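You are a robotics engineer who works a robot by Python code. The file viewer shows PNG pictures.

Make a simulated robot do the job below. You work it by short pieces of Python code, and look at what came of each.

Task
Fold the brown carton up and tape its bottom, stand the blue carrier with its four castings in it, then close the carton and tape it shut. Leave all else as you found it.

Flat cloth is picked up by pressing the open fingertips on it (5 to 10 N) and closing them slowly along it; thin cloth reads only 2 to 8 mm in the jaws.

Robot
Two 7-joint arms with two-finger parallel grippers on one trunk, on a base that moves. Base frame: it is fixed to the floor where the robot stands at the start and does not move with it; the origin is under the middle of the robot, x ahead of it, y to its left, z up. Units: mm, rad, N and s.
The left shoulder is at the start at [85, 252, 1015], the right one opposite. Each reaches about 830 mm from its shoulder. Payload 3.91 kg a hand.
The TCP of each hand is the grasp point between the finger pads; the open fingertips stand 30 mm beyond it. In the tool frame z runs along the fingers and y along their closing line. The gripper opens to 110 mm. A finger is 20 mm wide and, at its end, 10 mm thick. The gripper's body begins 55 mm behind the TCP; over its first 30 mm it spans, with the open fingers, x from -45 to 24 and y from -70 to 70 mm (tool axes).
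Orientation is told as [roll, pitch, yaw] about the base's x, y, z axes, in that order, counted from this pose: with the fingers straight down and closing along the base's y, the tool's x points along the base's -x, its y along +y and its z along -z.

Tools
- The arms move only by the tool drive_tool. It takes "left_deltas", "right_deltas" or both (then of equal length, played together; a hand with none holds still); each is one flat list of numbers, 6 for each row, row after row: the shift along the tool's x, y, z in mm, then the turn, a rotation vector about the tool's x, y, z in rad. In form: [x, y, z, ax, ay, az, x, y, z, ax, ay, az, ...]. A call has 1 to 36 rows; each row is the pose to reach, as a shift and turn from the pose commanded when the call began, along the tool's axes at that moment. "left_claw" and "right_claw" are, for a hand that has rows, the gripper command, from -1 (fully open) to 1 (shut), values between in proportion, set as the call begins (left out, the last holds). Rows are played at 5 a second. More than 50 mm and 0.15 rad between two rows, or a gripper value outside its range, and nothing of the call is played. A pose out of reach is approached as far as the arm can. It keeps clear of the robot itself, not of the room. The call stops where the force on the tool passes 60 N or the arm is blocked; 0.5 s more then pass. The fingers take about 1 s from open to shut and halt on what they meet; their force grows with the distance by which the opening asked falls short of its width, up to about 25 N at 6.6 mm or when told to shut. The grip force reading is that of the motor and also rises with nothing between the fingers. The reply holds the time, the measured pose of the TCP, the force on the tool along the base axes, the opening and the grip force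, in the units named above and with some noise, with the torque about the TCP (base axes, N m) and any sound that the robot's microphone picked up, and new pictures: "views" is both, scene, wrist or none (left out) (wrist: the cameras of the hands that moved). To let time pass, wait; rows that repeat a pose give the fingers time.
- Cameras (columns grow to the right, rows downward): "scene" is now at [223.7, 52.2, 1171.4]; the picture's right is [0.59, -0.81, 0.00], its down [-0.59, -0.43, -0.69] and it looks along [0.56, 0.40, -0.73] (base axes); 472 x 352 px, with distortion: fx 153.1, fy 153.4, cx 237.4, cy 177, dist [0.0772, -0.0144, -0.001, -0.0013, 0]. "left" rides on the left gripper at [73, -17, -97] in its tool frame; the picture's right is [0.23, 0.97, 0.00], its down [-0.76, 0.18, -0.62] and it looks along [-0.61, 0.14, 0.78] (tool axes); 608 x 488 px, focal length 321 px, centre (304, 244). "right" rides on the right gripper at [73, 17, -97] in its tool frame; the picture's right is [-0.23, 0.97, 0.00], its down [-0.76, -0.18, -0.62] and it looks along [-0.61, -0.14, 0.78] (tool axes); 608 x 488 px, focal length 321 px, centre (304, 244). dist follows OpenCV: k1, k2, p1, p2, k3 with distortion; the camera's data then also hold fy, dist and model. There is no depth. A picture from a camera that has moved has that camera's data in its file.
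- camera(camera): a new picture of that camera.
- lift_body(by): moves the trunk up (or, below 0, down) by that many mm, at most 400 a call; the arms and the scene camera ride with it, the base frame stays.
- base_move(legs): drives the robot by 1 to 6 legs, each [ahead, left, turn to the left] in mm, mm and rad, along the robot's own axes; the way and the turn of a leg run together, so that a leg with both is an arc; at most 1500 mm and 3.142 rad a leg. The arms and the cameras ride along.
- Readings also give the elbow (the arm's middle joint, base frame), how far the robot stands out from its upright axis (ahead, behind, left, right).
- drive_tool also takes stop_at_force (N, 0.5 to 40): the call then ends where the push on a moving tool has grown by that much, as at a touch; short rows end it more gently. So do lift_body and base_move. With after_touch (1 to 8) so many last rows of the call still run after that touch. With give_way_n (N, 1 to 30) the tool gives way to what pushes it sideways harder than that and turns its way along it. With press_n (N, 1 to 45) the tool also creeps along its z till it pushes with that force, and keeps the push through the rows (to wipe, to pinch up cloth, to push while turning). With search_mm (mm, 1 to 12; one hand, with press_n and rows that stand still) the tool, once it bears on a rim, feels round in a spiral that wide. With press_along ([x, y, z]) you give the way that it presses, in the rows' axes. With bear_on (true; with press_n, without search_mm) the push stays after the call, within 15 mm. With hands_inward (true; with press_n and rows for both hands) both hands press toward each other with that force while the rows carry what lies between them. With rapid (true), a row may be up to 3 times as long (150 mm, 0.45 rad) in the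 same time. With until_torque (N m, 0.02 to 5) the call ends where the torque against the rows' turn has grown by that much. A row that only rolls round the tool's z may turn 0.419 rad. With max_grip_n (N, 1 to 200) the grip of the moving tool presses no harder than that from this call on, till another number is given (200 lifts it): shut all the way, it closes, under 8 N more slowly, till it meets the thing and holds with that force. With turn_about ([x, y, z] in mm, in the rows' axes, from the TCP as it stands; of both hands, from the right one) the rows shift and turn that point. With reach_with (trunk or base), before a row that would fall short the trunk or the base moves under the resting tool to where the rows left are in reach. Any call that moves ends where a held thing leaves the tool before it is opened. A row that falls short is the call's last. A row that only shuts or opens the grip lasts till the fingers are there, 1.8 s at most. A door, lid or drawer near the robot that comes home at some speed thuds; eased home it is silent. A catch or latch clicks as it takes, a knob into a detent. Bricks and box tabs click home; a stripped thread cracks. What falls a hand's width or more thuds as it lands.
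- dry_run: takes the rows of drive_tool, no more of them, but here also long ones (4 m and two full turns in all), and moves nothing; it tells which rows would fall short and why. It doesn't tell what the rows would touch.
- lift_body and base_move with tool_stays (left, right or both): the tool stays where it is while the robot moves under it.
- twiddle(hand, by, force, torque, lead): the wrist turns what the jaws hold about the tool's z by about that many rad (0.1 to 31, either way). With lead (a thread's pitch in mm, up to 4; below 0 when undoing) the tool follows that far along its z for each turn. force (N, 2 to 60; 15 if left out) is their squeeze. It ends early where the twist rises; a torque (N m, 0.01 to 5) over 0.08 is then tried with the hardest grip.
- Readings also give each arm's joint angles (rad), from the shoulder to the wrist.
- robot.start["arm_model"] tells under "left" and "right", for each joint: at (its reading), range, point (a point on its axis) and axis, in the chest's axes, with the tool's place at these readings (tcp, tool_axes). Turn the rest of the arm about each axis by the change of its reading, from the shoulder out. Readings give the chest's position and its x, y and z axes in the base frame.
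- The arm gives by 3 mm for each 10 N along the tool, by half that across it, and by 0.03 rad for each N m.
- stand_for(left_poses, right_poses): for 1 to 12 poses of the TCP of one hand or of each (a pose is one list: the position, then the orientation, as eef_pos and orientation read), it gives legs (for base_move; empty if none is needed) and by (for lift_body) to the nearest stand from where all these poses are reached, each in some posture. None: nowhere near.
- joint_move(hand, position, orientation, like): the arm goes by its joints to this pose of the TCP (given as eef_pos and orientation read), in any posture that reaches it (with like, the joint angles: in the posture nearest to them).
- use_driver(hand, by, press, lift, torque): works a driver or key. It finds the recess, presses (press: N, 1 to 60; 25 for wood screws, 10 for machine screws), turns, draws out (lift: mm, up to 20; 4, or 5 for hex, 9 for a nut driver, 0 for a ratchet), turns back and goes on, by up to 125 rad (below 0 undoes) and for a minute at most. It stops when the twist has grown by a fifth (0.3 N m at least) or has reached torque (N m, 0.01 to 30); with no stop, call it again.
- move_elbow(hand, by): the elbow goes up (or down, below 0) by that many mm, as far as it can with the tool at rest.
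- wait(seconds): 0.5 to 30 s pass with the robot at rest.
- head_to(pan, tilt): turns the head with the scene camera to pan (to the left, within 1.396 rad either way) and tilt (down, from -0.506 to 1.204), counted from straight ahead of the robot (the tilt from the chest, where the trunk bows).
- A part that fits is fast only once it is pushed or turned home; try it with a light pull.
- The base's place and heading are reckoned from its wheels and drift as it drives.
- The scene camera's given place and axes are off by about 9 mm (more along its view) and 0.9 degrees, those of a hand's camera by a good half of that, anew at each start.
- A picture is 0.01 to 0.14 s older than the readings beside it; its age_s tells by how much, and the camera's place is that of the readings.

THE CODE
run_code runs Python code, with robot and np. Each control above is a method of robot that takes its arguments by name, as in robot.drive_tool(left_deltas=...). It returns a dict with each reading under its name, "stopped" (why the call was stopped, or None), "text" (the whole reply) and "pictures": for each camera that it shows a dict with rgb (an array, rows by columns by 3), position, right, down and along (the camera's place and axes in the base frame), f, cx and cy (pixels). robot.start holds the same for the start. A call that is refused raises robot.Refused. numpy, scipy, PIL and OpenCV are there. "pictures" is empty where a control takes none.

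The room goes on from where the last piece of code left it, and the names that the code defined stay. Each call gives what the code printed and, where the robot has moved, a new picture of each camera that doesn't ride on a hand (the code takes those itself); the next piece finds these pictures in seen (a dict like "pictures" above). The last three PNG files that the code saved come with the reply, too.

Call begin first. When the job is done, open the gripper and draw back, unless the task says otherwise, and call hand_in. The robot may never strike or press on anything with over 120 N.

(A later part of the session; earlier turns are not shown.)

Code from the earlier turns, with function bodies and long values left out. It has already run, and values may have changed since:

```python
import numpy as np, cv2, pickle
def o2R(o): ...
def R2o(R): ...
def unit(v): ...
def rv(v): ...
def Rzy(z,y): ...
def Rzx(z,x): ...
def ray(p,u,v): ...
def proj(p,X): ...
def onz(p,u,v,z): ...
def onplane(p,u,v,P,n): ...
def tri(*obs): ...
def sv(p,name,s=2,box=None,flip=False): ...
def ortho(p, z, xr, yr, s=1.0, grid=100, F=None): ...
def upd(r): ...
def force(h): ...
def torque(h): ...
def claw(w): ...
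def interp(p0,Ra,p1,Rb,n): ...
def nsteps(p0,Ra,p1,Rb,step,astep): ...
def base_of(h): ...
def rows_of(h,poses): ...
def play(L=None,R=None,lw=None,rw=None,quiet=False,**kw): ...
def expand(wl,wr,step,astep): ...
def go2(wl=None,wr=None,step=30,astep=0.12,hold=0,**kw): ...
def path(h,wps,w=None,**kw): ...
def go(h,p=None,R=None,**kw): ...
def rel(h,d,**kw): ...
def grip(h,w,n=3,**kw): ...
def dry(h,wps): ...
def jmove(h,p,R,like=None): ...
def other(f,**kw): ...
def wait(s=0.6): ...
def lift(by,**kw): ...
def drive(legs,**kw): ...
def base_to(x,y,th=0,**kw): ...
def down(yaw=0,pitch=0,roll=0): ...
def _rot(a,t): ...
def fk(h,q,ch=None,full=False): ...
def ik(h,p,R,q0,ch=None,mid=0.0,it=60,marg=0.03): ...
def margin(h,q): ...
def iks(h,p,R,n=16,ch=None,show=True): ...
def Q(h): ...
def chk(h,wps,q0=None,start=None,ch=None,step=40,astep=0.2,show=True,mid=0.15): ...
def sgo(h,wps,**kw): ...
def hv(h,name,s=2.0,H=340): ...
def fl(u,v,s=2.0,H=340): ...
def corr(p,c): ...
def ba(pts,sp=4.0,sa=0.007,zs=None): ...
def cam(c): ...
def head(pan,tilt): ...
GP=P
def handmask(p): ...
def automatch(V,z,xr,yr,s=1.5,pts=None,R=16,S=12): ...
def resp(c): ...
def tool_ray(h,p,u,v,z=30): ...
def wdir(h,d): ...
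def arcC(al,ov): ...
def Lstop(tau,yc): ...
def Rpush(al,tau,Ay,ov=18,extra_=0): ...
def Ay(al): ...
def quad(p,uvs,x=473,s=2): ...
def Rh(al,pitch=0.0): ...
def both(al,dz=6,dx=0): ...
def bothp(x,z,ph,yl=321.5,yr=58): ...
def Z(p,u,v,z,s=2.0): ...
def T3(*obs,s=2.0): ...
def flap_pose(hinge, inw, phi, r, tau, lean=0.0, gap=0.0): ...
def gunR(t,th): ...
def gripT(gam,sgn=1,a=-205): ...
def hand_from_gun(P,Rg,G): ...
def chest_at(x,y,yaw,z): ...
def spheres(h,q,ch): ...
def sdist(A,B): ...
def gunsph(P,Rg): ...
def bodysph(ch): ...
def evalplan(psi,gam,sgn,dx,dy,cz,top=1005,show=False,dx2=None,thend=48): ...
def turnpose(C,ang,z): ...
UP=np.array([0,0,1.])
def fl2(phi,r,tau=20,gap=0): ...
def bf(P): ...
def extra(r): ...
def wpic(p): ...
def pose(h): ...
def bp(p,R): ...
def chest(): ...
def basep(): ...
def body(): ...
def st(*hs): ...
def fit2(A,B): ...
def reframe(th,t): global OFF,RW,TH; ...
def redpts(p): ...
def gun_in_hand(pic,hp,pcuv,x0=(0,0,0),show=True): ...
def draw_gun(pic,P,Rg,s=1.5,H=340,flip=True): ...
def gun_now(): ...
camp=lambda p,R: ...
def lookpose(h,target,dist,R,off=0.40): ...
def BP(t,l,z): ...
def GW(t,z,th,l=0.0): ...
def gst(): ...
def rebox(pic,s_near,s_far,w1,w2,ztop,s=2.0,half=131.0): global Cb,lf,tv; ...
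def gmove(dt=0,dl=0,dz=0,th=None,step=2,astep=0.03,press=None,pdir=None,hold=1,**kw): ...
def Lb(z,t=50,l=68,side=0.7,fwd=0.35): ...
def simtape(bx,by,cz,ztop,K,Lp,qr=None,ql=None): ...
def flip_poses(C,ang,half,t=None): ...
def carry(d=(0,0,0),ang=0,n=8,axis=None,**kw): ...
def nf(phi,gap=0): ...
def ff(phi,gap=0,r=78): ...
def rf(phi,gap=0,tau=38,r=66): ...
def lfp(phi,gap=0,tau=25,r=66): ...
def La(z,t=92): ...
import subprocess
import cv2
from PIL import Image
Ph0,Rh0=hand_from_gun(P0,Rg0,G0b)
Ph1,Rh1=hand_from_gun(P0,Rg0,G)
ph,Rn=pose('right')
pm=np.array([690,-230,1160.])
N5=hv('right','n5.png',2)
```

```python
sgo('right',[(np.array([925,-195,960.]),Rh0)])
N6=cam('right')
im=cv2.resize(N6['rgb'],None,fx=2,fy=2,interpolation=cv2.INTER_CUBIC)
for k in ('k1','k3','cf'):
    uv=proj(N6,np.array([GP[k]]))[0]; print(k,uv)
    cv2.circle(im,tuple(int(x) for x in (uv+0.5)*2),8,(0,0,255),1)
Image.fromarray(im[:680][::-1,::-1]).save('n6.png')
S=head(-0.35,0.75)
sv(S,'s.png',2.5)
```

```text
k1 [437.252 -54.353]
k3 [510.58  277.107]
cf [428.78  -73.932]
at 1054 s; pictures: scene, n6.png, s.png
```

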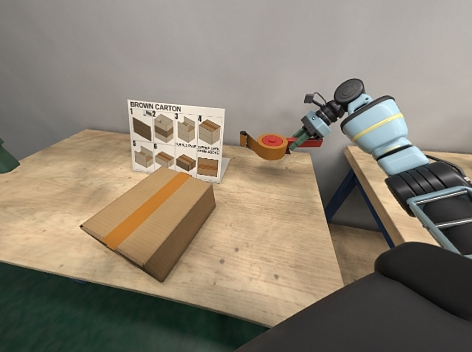

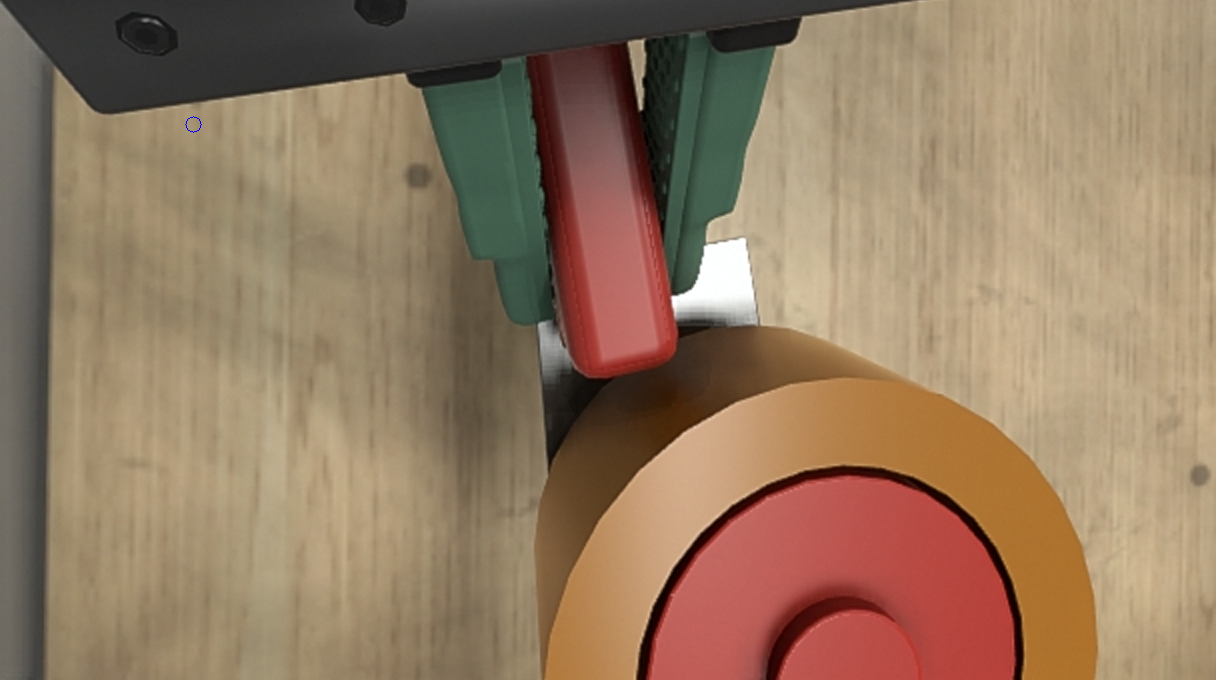

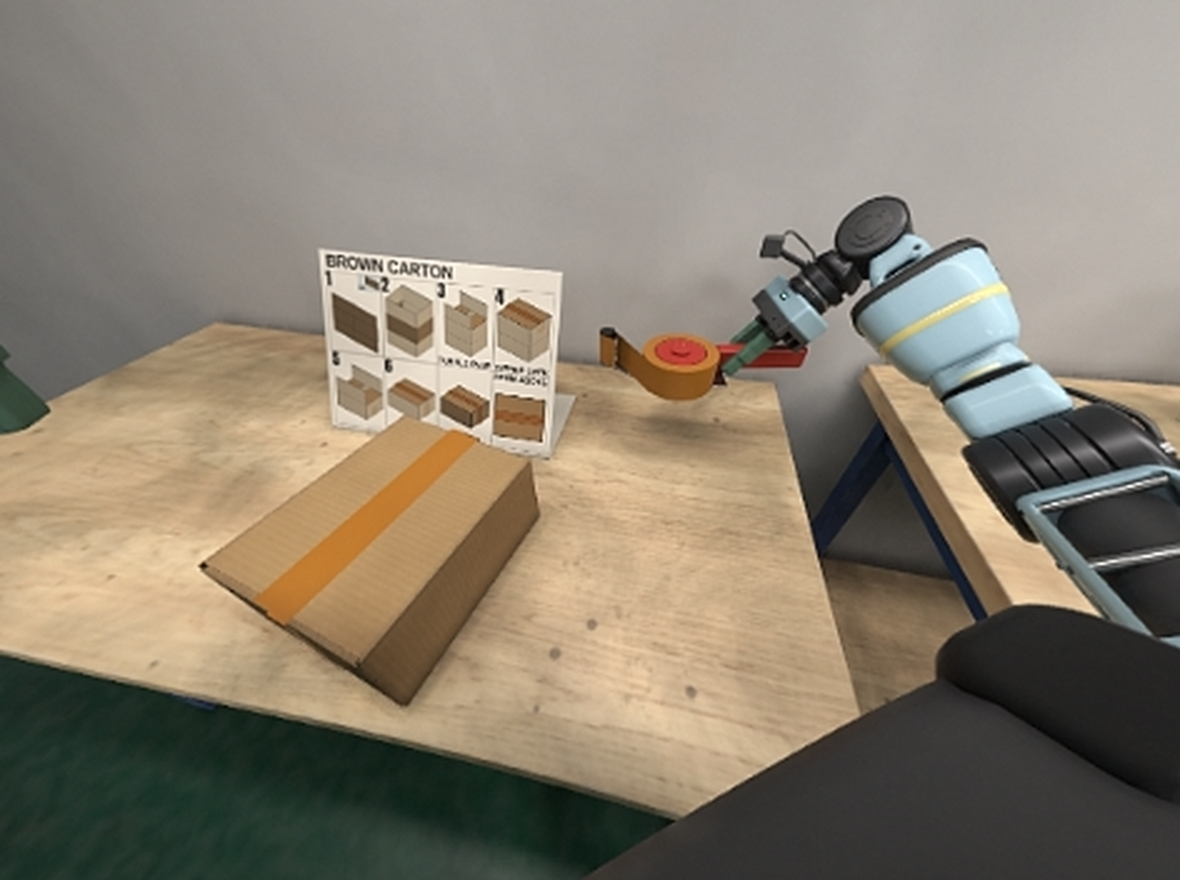

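```python
print('N6 knot',onz(N6,*fl(418,176,2.0),779.5),'knot2',onz(N6,*fl(1200,475,2.0),779.5))
print('back edge',onz(N6,*fl(55,80,2.0),779.5),onz(N6,*fl(46,670,2.0),779.5))
for nm,px in dict(k1=(62,605),cf=(76,630),kn=(121,227),cfront=(356,613),k4=(430,538),corner=(855,89)).items():
    print('N5',nm,onz(N5,*fl(*px,2.0),779.5))
for nm,px in dict(k1=(583,396),cf=(574,396),kn=(717,420),cfront=(553,458),back=(776,380)).items():
    print('S',nm,onz(S,px[0]/2.5-0.3,px[1]/2.5-0.3,779.5))
S0=robot.start['pictures']['scene']
print(S0.keys())
```

```text
N6 knot [ 984.741 -203.834  779.5  ] knot2 [566.772 -31.599 779.5  ]
back edge [1133.608 -246.83   779.5  ] [1143.173    5.394  779.5  ]
N5 k1 [1030.2     62.704  779.5  ]
N5 cf [1021.708   81.743  779.5  ]
N5 kn [ 984.822 -205.994  779.5  ]
N5 cfront [830.329  91.167 779.5  ]
N5 k4 [774.747  39.099 779.5  ]
N5 corner [ 421.218 -307.23   779.5  ]
S k1 [1019.321   83.233  779.5  ]
S cf [1015.784  101.771  779.5  ]
S kn [ 989.995 -188.296  779.5  ]
S cfront [830.864  97.126 779.5  ]
S back [1151.352 -317.472  779.5  ]
dict_keys(['position', 'right', 'down', 'along', 'f', 'cx', 'cy', 'fy', 'dist', 'model', 'age_s', 'rgb'])
at 1054 s; pictures: none, as the robot has not moved
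```

View s0.png

```text
The path s0.png is not an absolute path, it should start with `/`. Maybe you meant /s0.png?
```

```python
Pt=Ph1+np.array([6,-11,0.])
sgo('right',[(Pt+[0,0,110],Rh0)])
r=go('right',Pt+[0,0,22],Rh0,step=8,stop_at_force=4)
print(r['stopped']); st()
if not r['stopped']:
    r=go('right',Pt+[0,0,-6],Rh0,step=1.2,stop_at_force=3.5)
    r=wait(0.6); st()
    print(gun_now())
N7=hv('right','n7.png',2)
```

```text
None
L p [ 457.5  287.8 1159.9] z [-0.1  -0.06 -0.99] y [-0.51  0.86  0.  ] F [ 0.1  0.5 -0.7] T [-0.01  0.02  0.02] w 109.5 g 0.0 q [ 2.6   0.72 -1.49  1.61  2.09 -2.01  1.03] el [ 211.  399. 1222.]
R p [ 952.3 -162.6  833.8] z [-0.1   0.64 -0.76] y [ 0.99  0.15 -0.  ] F [ 0.4 -0.2 -4.7] T [-0.32 -0.14  0.02] w 21.9 g 25.6 q [ 1.53  0.67 -0.48  0.78  1.45 -1.53  1.8 ] el [ 676. -371.  968.]
  off right 9.9 0.008
  >> stopped in row 20 (right hand): the force on the tool changed by as much as was asked; the commanded pose now lies on the row's line, as far along as the tool got 
L p [ 457.3  287.8 1159.9] z [-0.1  -0.06 -0.99] y [-0.51  0.86  0.  ] F [ 0.2 -0.6  0.2] T [ 0.01 -0.01 -0.01] w 109.5 g 0.1 q [ 2.6   0.72 -1.49  1.61  2.09 -2.01  1.03] el [ 211.  399. 1222.]
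R p [ 952.9 -161.5  816.6] z [-0.1   0.64 -0.76] y [0.99 0.15 0.  ] F [-1.  -0.4 -2.2] T [-0.24 -0.14  0.  ] w 21.9 g 25.1 q [ 1.52  0.66 -0.48  0.75  1.45 -1.51  1.76] el [ 672. -365.  961.]
(array([956.625,  37.571, 812.495]), array([[-0.15 , -0.989,  0.003],
       [ 0.989, -0.15 , -0.007],
       [ 0.007,  0.002,  1.   ]]))
at 1064 s; pictures: scene, n7.png
```

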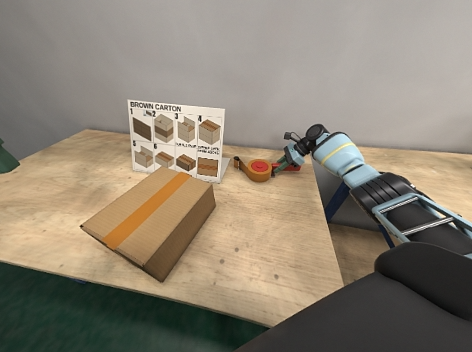

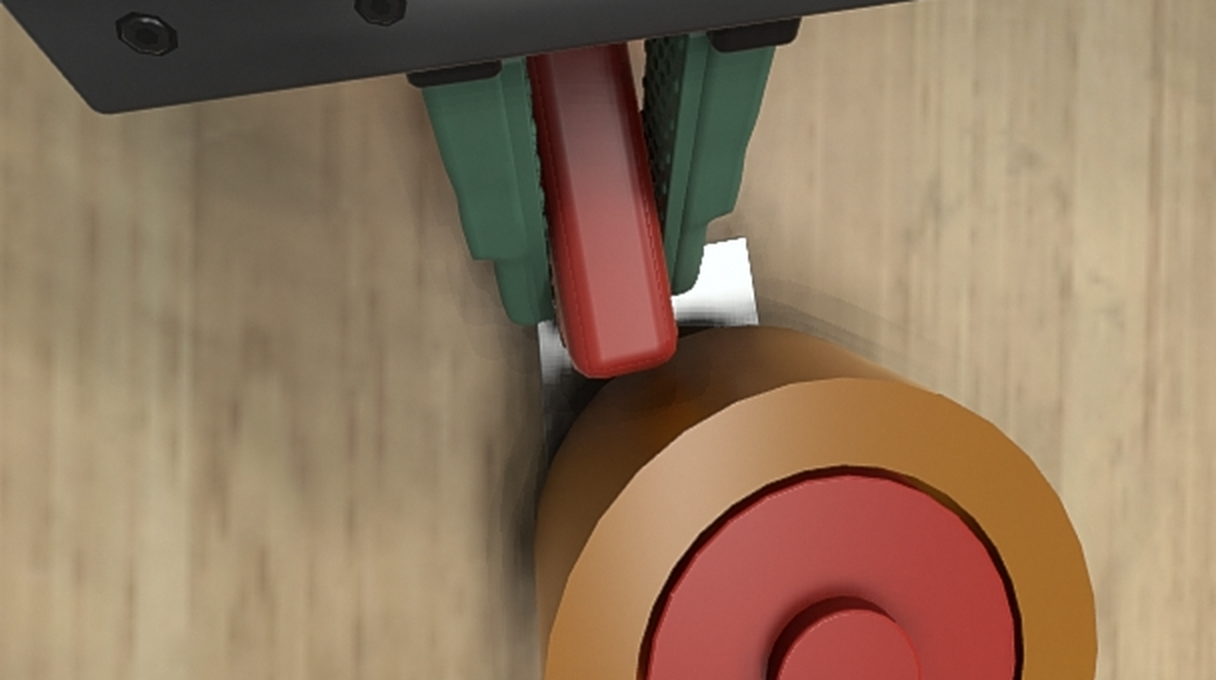

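```python
p,R=base_of('right')
go('right',p+[0,0,-1.2],R,step=0.6,hold=2)
r=wait(0.6); st()
grip('right',35); 
grip('right',60); st()
N8=hv('right','n8.png',2)
```

```text
L p [ 457.1  287.7 1159.9] z [-0.09 -0.06 -0.99] y [-0.51  0.86  0.  ] F [ 0.6 -0.7 -0.9] T [-0.04  0.01  0.  ] w 109.5 g 0.1 q [ 2.6   0.72 -1.49  1.61  2.09 -2.01  1.03] el [ 211.  399. 1222.]
R p [ 952.9 -162.2  815.9] z [-0.1   0.64 -0.76] y [ 0.99  0.15 -0.  ] F [1.9 0.3 3.3] T [-0.13 -0.07 -0.05] w 21.9 g 25.7 q [ 1.51  0.66 -0.48  0.75  1.45 -1.5   1.76] el [ 673. -365.  960.]
L p [ 457.2  287.6 1160. ] z [-0.1  -0.05 -0.99] y [-0.51  0.86  0.  ] F [-0.3  0.3  0.8] T [0.01 0.02 0.03] w 109.5 g 0.2 q [ 2.6   0.72 -1.49  1.61  2.09 -2.01  1.03] el [ 211.  399. 1222.]
R p [ 951.9 -162.2  813.4] z [-0.1   0.64 -0.77] y [0.99 0.15 0.  ] F [-0.9  0.3 -0.8] T [ 0.01  0.01 -0.02] w 59.8 g 0.1 q [ 1.51  0.66 -0.48  0.76  1.44 -1.5   1.76] el [ 673. -365.  960.]
at 1069 s; pictures: scene, n8.png
```

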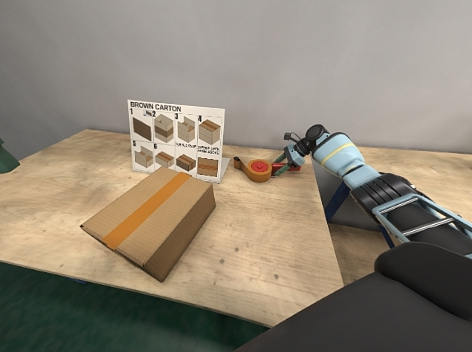

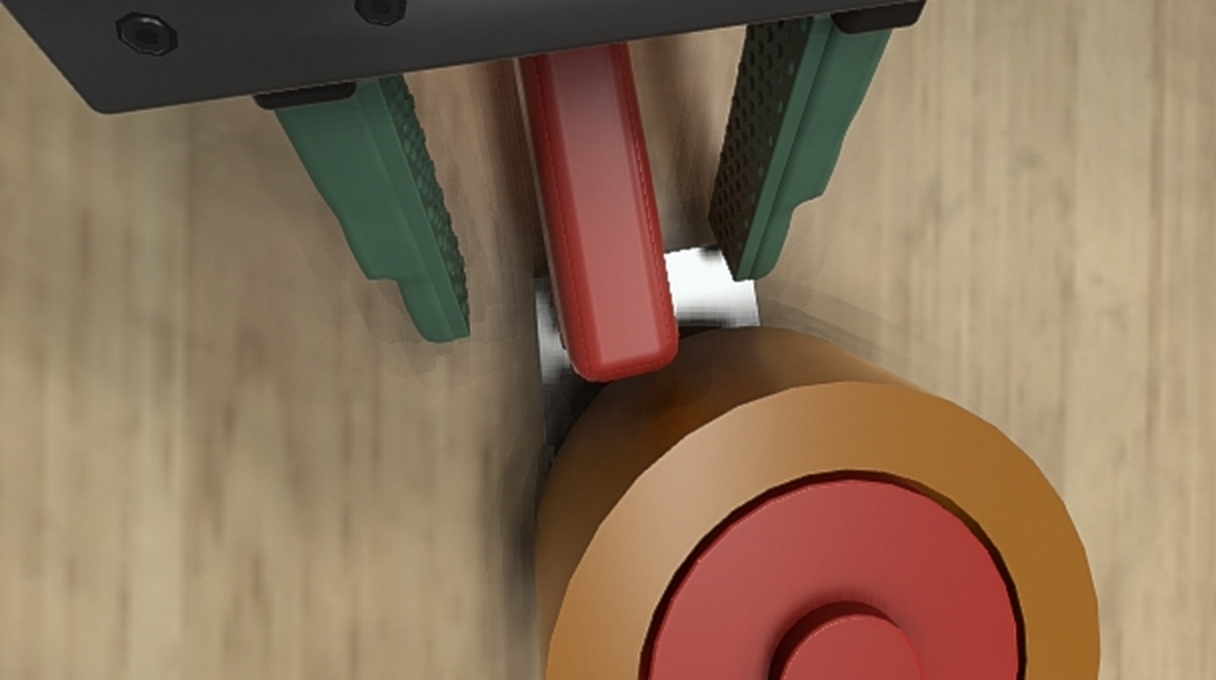

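```python
p,R=pose('right')
r=go('right',p-R[:,2]*30+UP*25,R,step=5,stop_at_force=5)
print(r['stopped'])
sgo('right',[(np.array([915,-170,980.]),Rh0)],w=110)
p,R=pose('right')
R2=rv([0.45,0,0])@Rh0
print(chk('right',[(np.array([900,-130,1020.]),R2)]))
sgo('right',[(np.array([900,-130,1020.]),R2)])
N9=hv('right','n9.png',2)
```

```text
None
  chk r [ 900. -130. 1020.] err 0.0 m 0.37 [ 1.45  0.82 -0.31  1.28  1.85 -1.44  2.13] el [ 665. -423.  970.]
8.133981074278133e-05
at 1075 s; pictures: scene, n9.png
```

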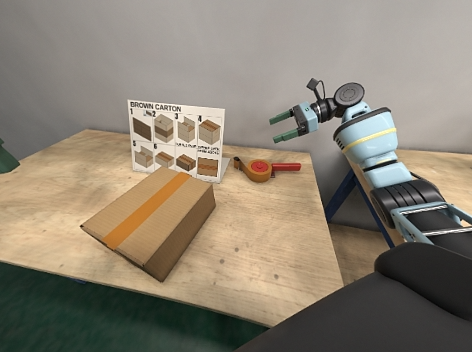

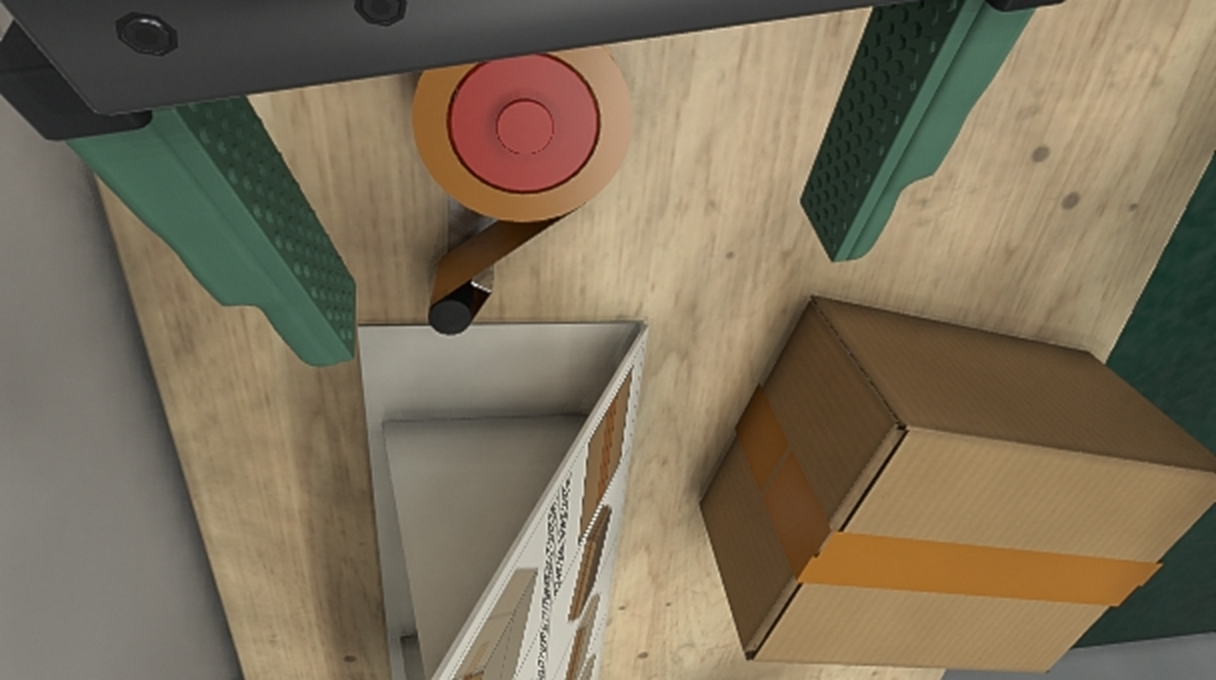

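```python
a=onz(N9,*fl(450,314,2.0),832.6); b=onz(N9,*fl(525,127,2.0),836.5); c=onz(N9,*fl(358,325,2.0),779.5)
print('roller-cf now',(a-c).round(1),'orig',(GP['roller']-GP['cf']).round(1))
print('hub-cf now',(b-c).round(1),'orig',(GP['hub']-GP['cf']).round(1))
im=N9['rgb'][:340][::-1,::-1]
Image.fromarray(cv2.resize(np.ascontiguousarray(im[130:340,330:608]),None,fx=4,fy=4,interpolation=cv2.INTER_CUBIC)).save('a.png')
S=cam('scene')
Image.fromarray(cv2.resize(S['rgb'][90:190,115:240],None,fx=8,fy=8,interpolation=cv2.INTER_CUBIC)).save('b.png')
sv(S0,'c.png',2)
print(onz(N9,*fl(812,297,2.0),779.5),onz(N9,*fl(700,503,2.0),779.5))
```

```text
roller-cf now [-65.6 -45.1  53.1] orig [-66.7 -48.5  54.2]
hub-cf now [-108.8 -157.6   57. ] orig [-110.8 -161.3   58.1]
[708.273  79.405 779.5  ] [767.749 287.614 779.5  ]
at 1075 s; pictures: a.png, b.png, c.png
```

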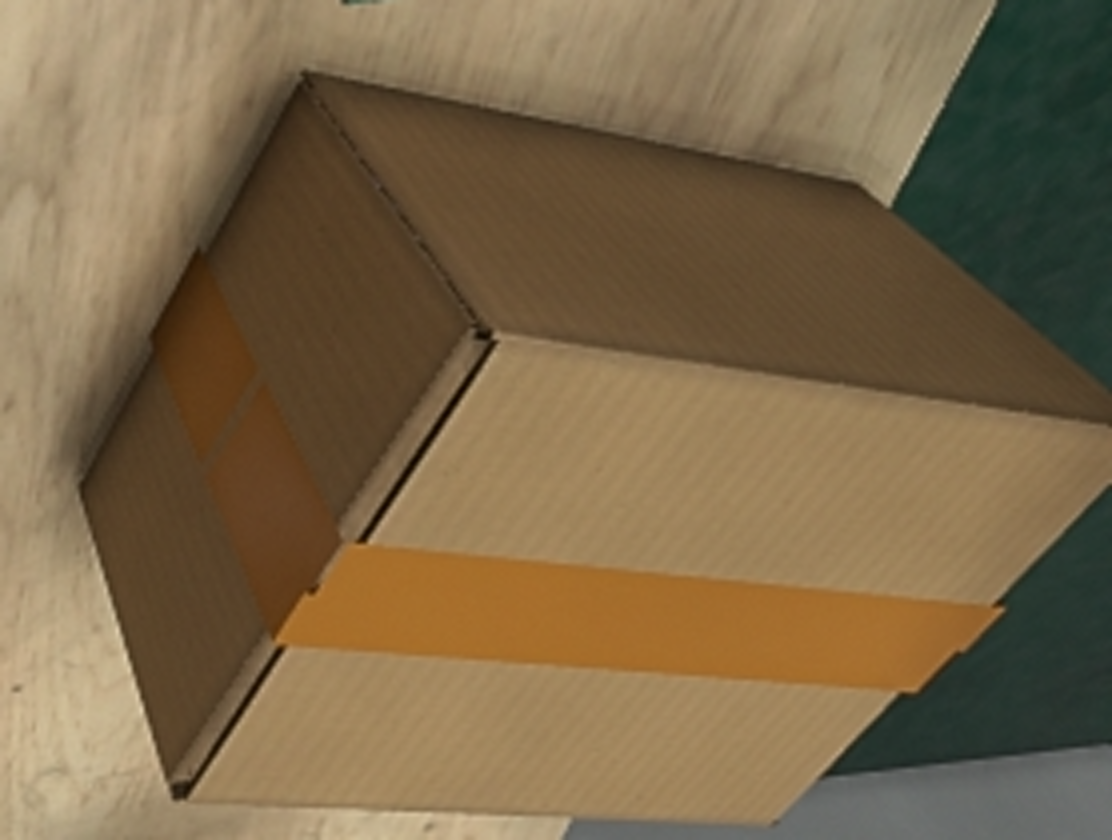

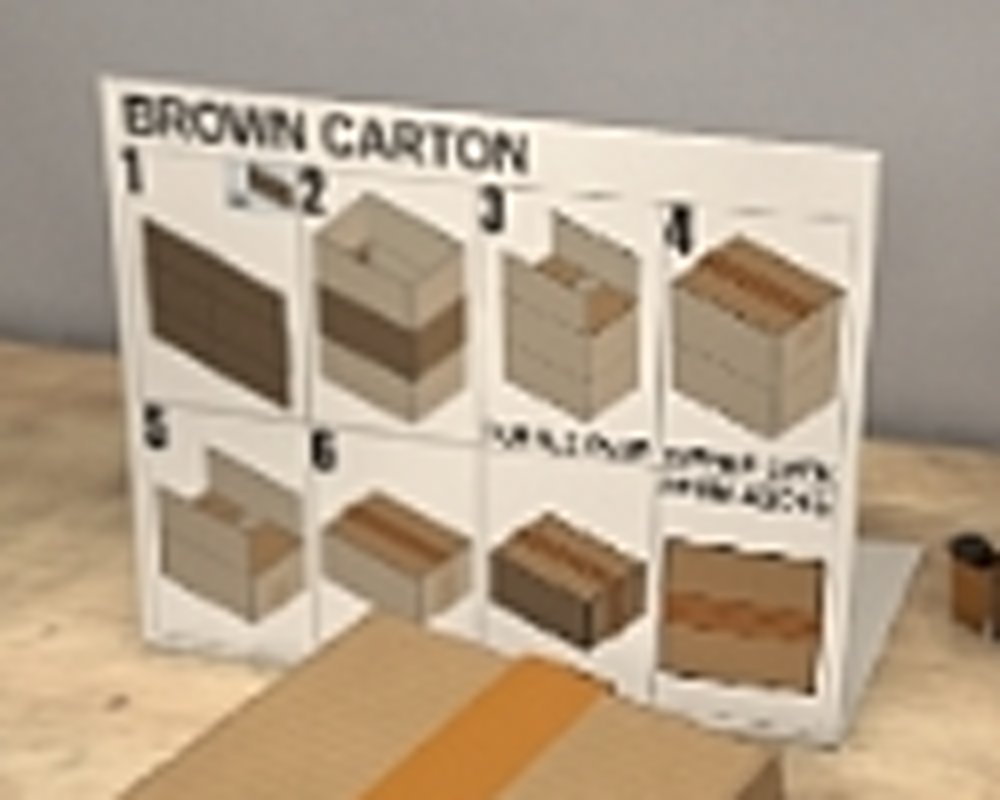

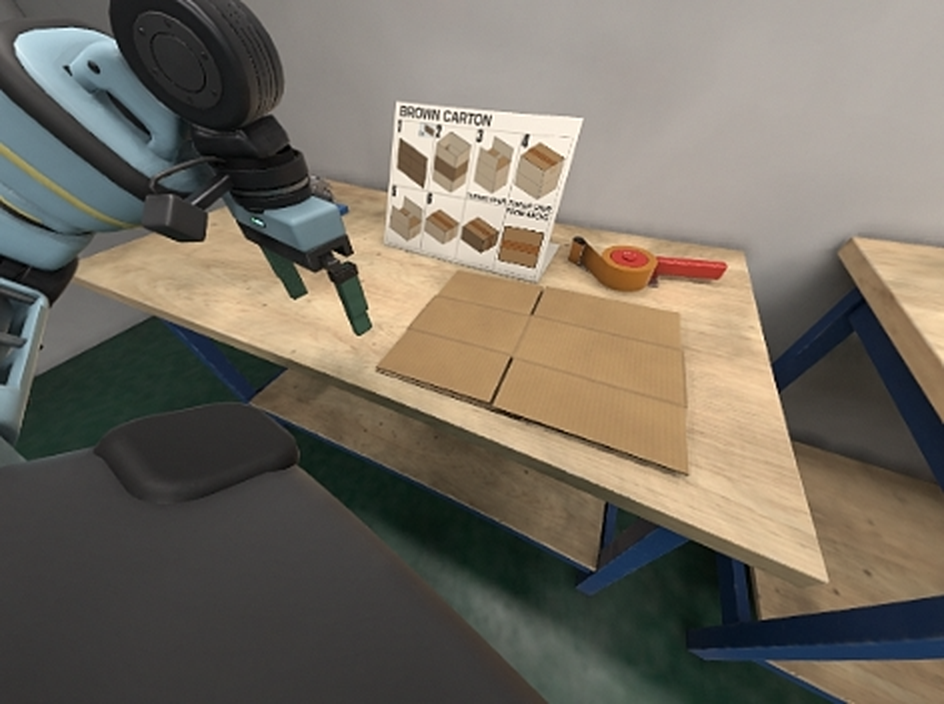

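```python
sgo('right',[(np.array([760,-200,1100.]),Rh0)])
Rl=Rzy(unit([0.5,0,-0.87]),np.array([0,1.,0]))
pl,_=lookpose('left',np.array([860,230,880.]),290,Rl,off=0.5)
print(pl)
print(chk('left',[(np.array([600,260,1100.]),Rl),(pl,Rl)]))
```

```text
[725.806 214.722 982.71 ]
  chk l [ 600.  260. 1100.] err 0.0 m 0.12 [ 2.36  0.66 -1.4   1.75  1.55 -1.42  0.58] el [ 249.  403. 1170.]
  chk l [726. 215. 983.] err 0.0 m 0.61 [ 2.13  0.31 -1.45  1.37  1.31 -1.25  0.54] el [ 352.  339. 1106.]
7.522627315148205e-05
at 1076 s; pictures: scene
```

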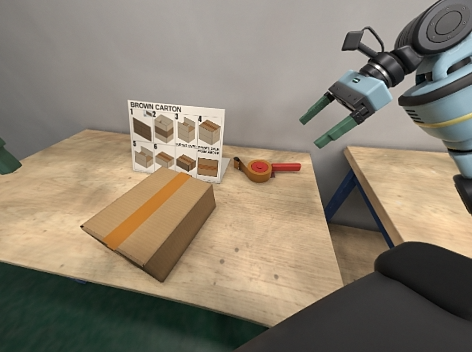

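```python
Rl=Rzy(unit([0.6,0,-0.8]),np.array([0,1.,0]))
sgo('left',[(np.array([600,260,1100.]),Rl),(np.array([730,215,1000.]),Rl)])
K13=hv('left','k13.png',2.4)
```

```text
at 1080 s; pictures: scene, k13.png
```

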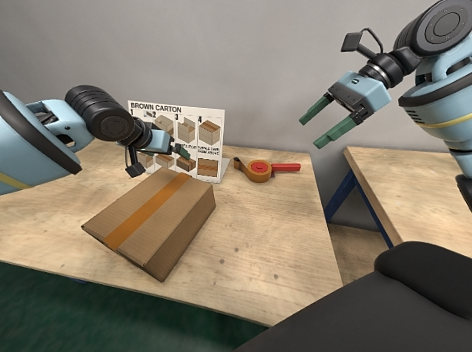

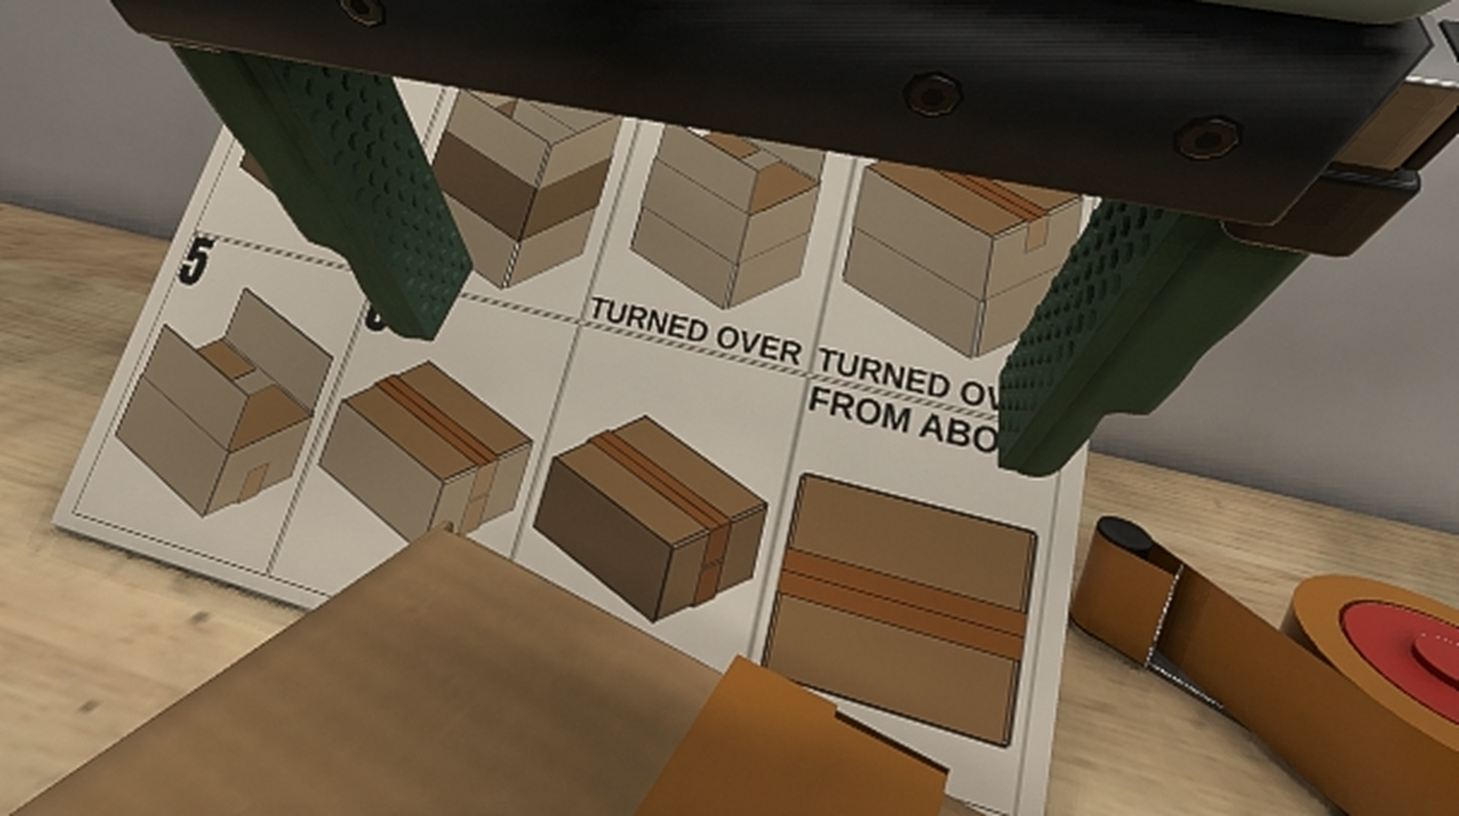

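```python
sgo('left',[(np.array([600,270,1110.]),Rl),(np.array([520,330,1150.]),down(0.3,-0.1))])
r=drive([[-170,0,0]])
r=wait(3)
S=head(-0.3,0.7)
sv(S,'s.png',2.5)
st(); body()
```

```text
L p [ 376.2  243.3 1149.8] z [ 0.1   0.03 -0.99] y [-0.3   0.96 -0.  ] F [ 0.9 -0.4  0.9] T [-0.   -0.01  0.  ] w 109.5 g 0.1 q [ 2.55  0.68 -1.47  1.49  1.84 -1.88  0.64] el [  86.  310. 1212.]
R p [ 616.9 -288.  1099.9] z [-0.09  0.63 -0.77] y [0.99 0.15 0.  ] F [ 0.2 -0.6  0.4] T [-0.   -0.02  0.  ] w 109.8 g 0.0 q [ 1.58  1.12 -0.35  1.82  1.91 -1.73  2.69] el [ 505. -589. 1037.]
base [  31.589 -229.559    0.538] chest [  80. -202. 1098.] travel [-352.0, 162.0] t 1088.4
at 1088 s; pictures: scene, s.png
```

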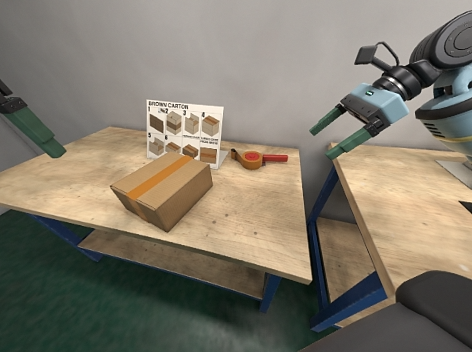

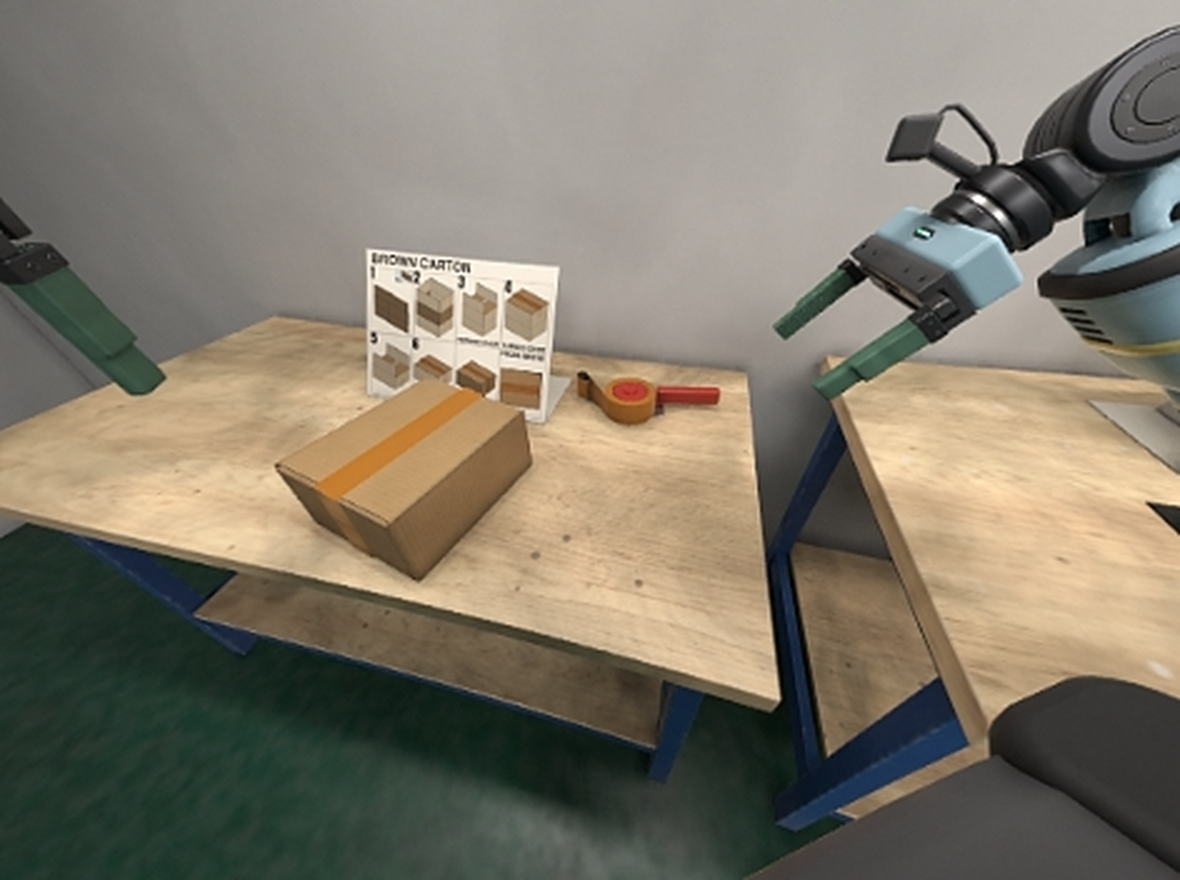

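Request:
hand_in()

```text
Handed in.
```

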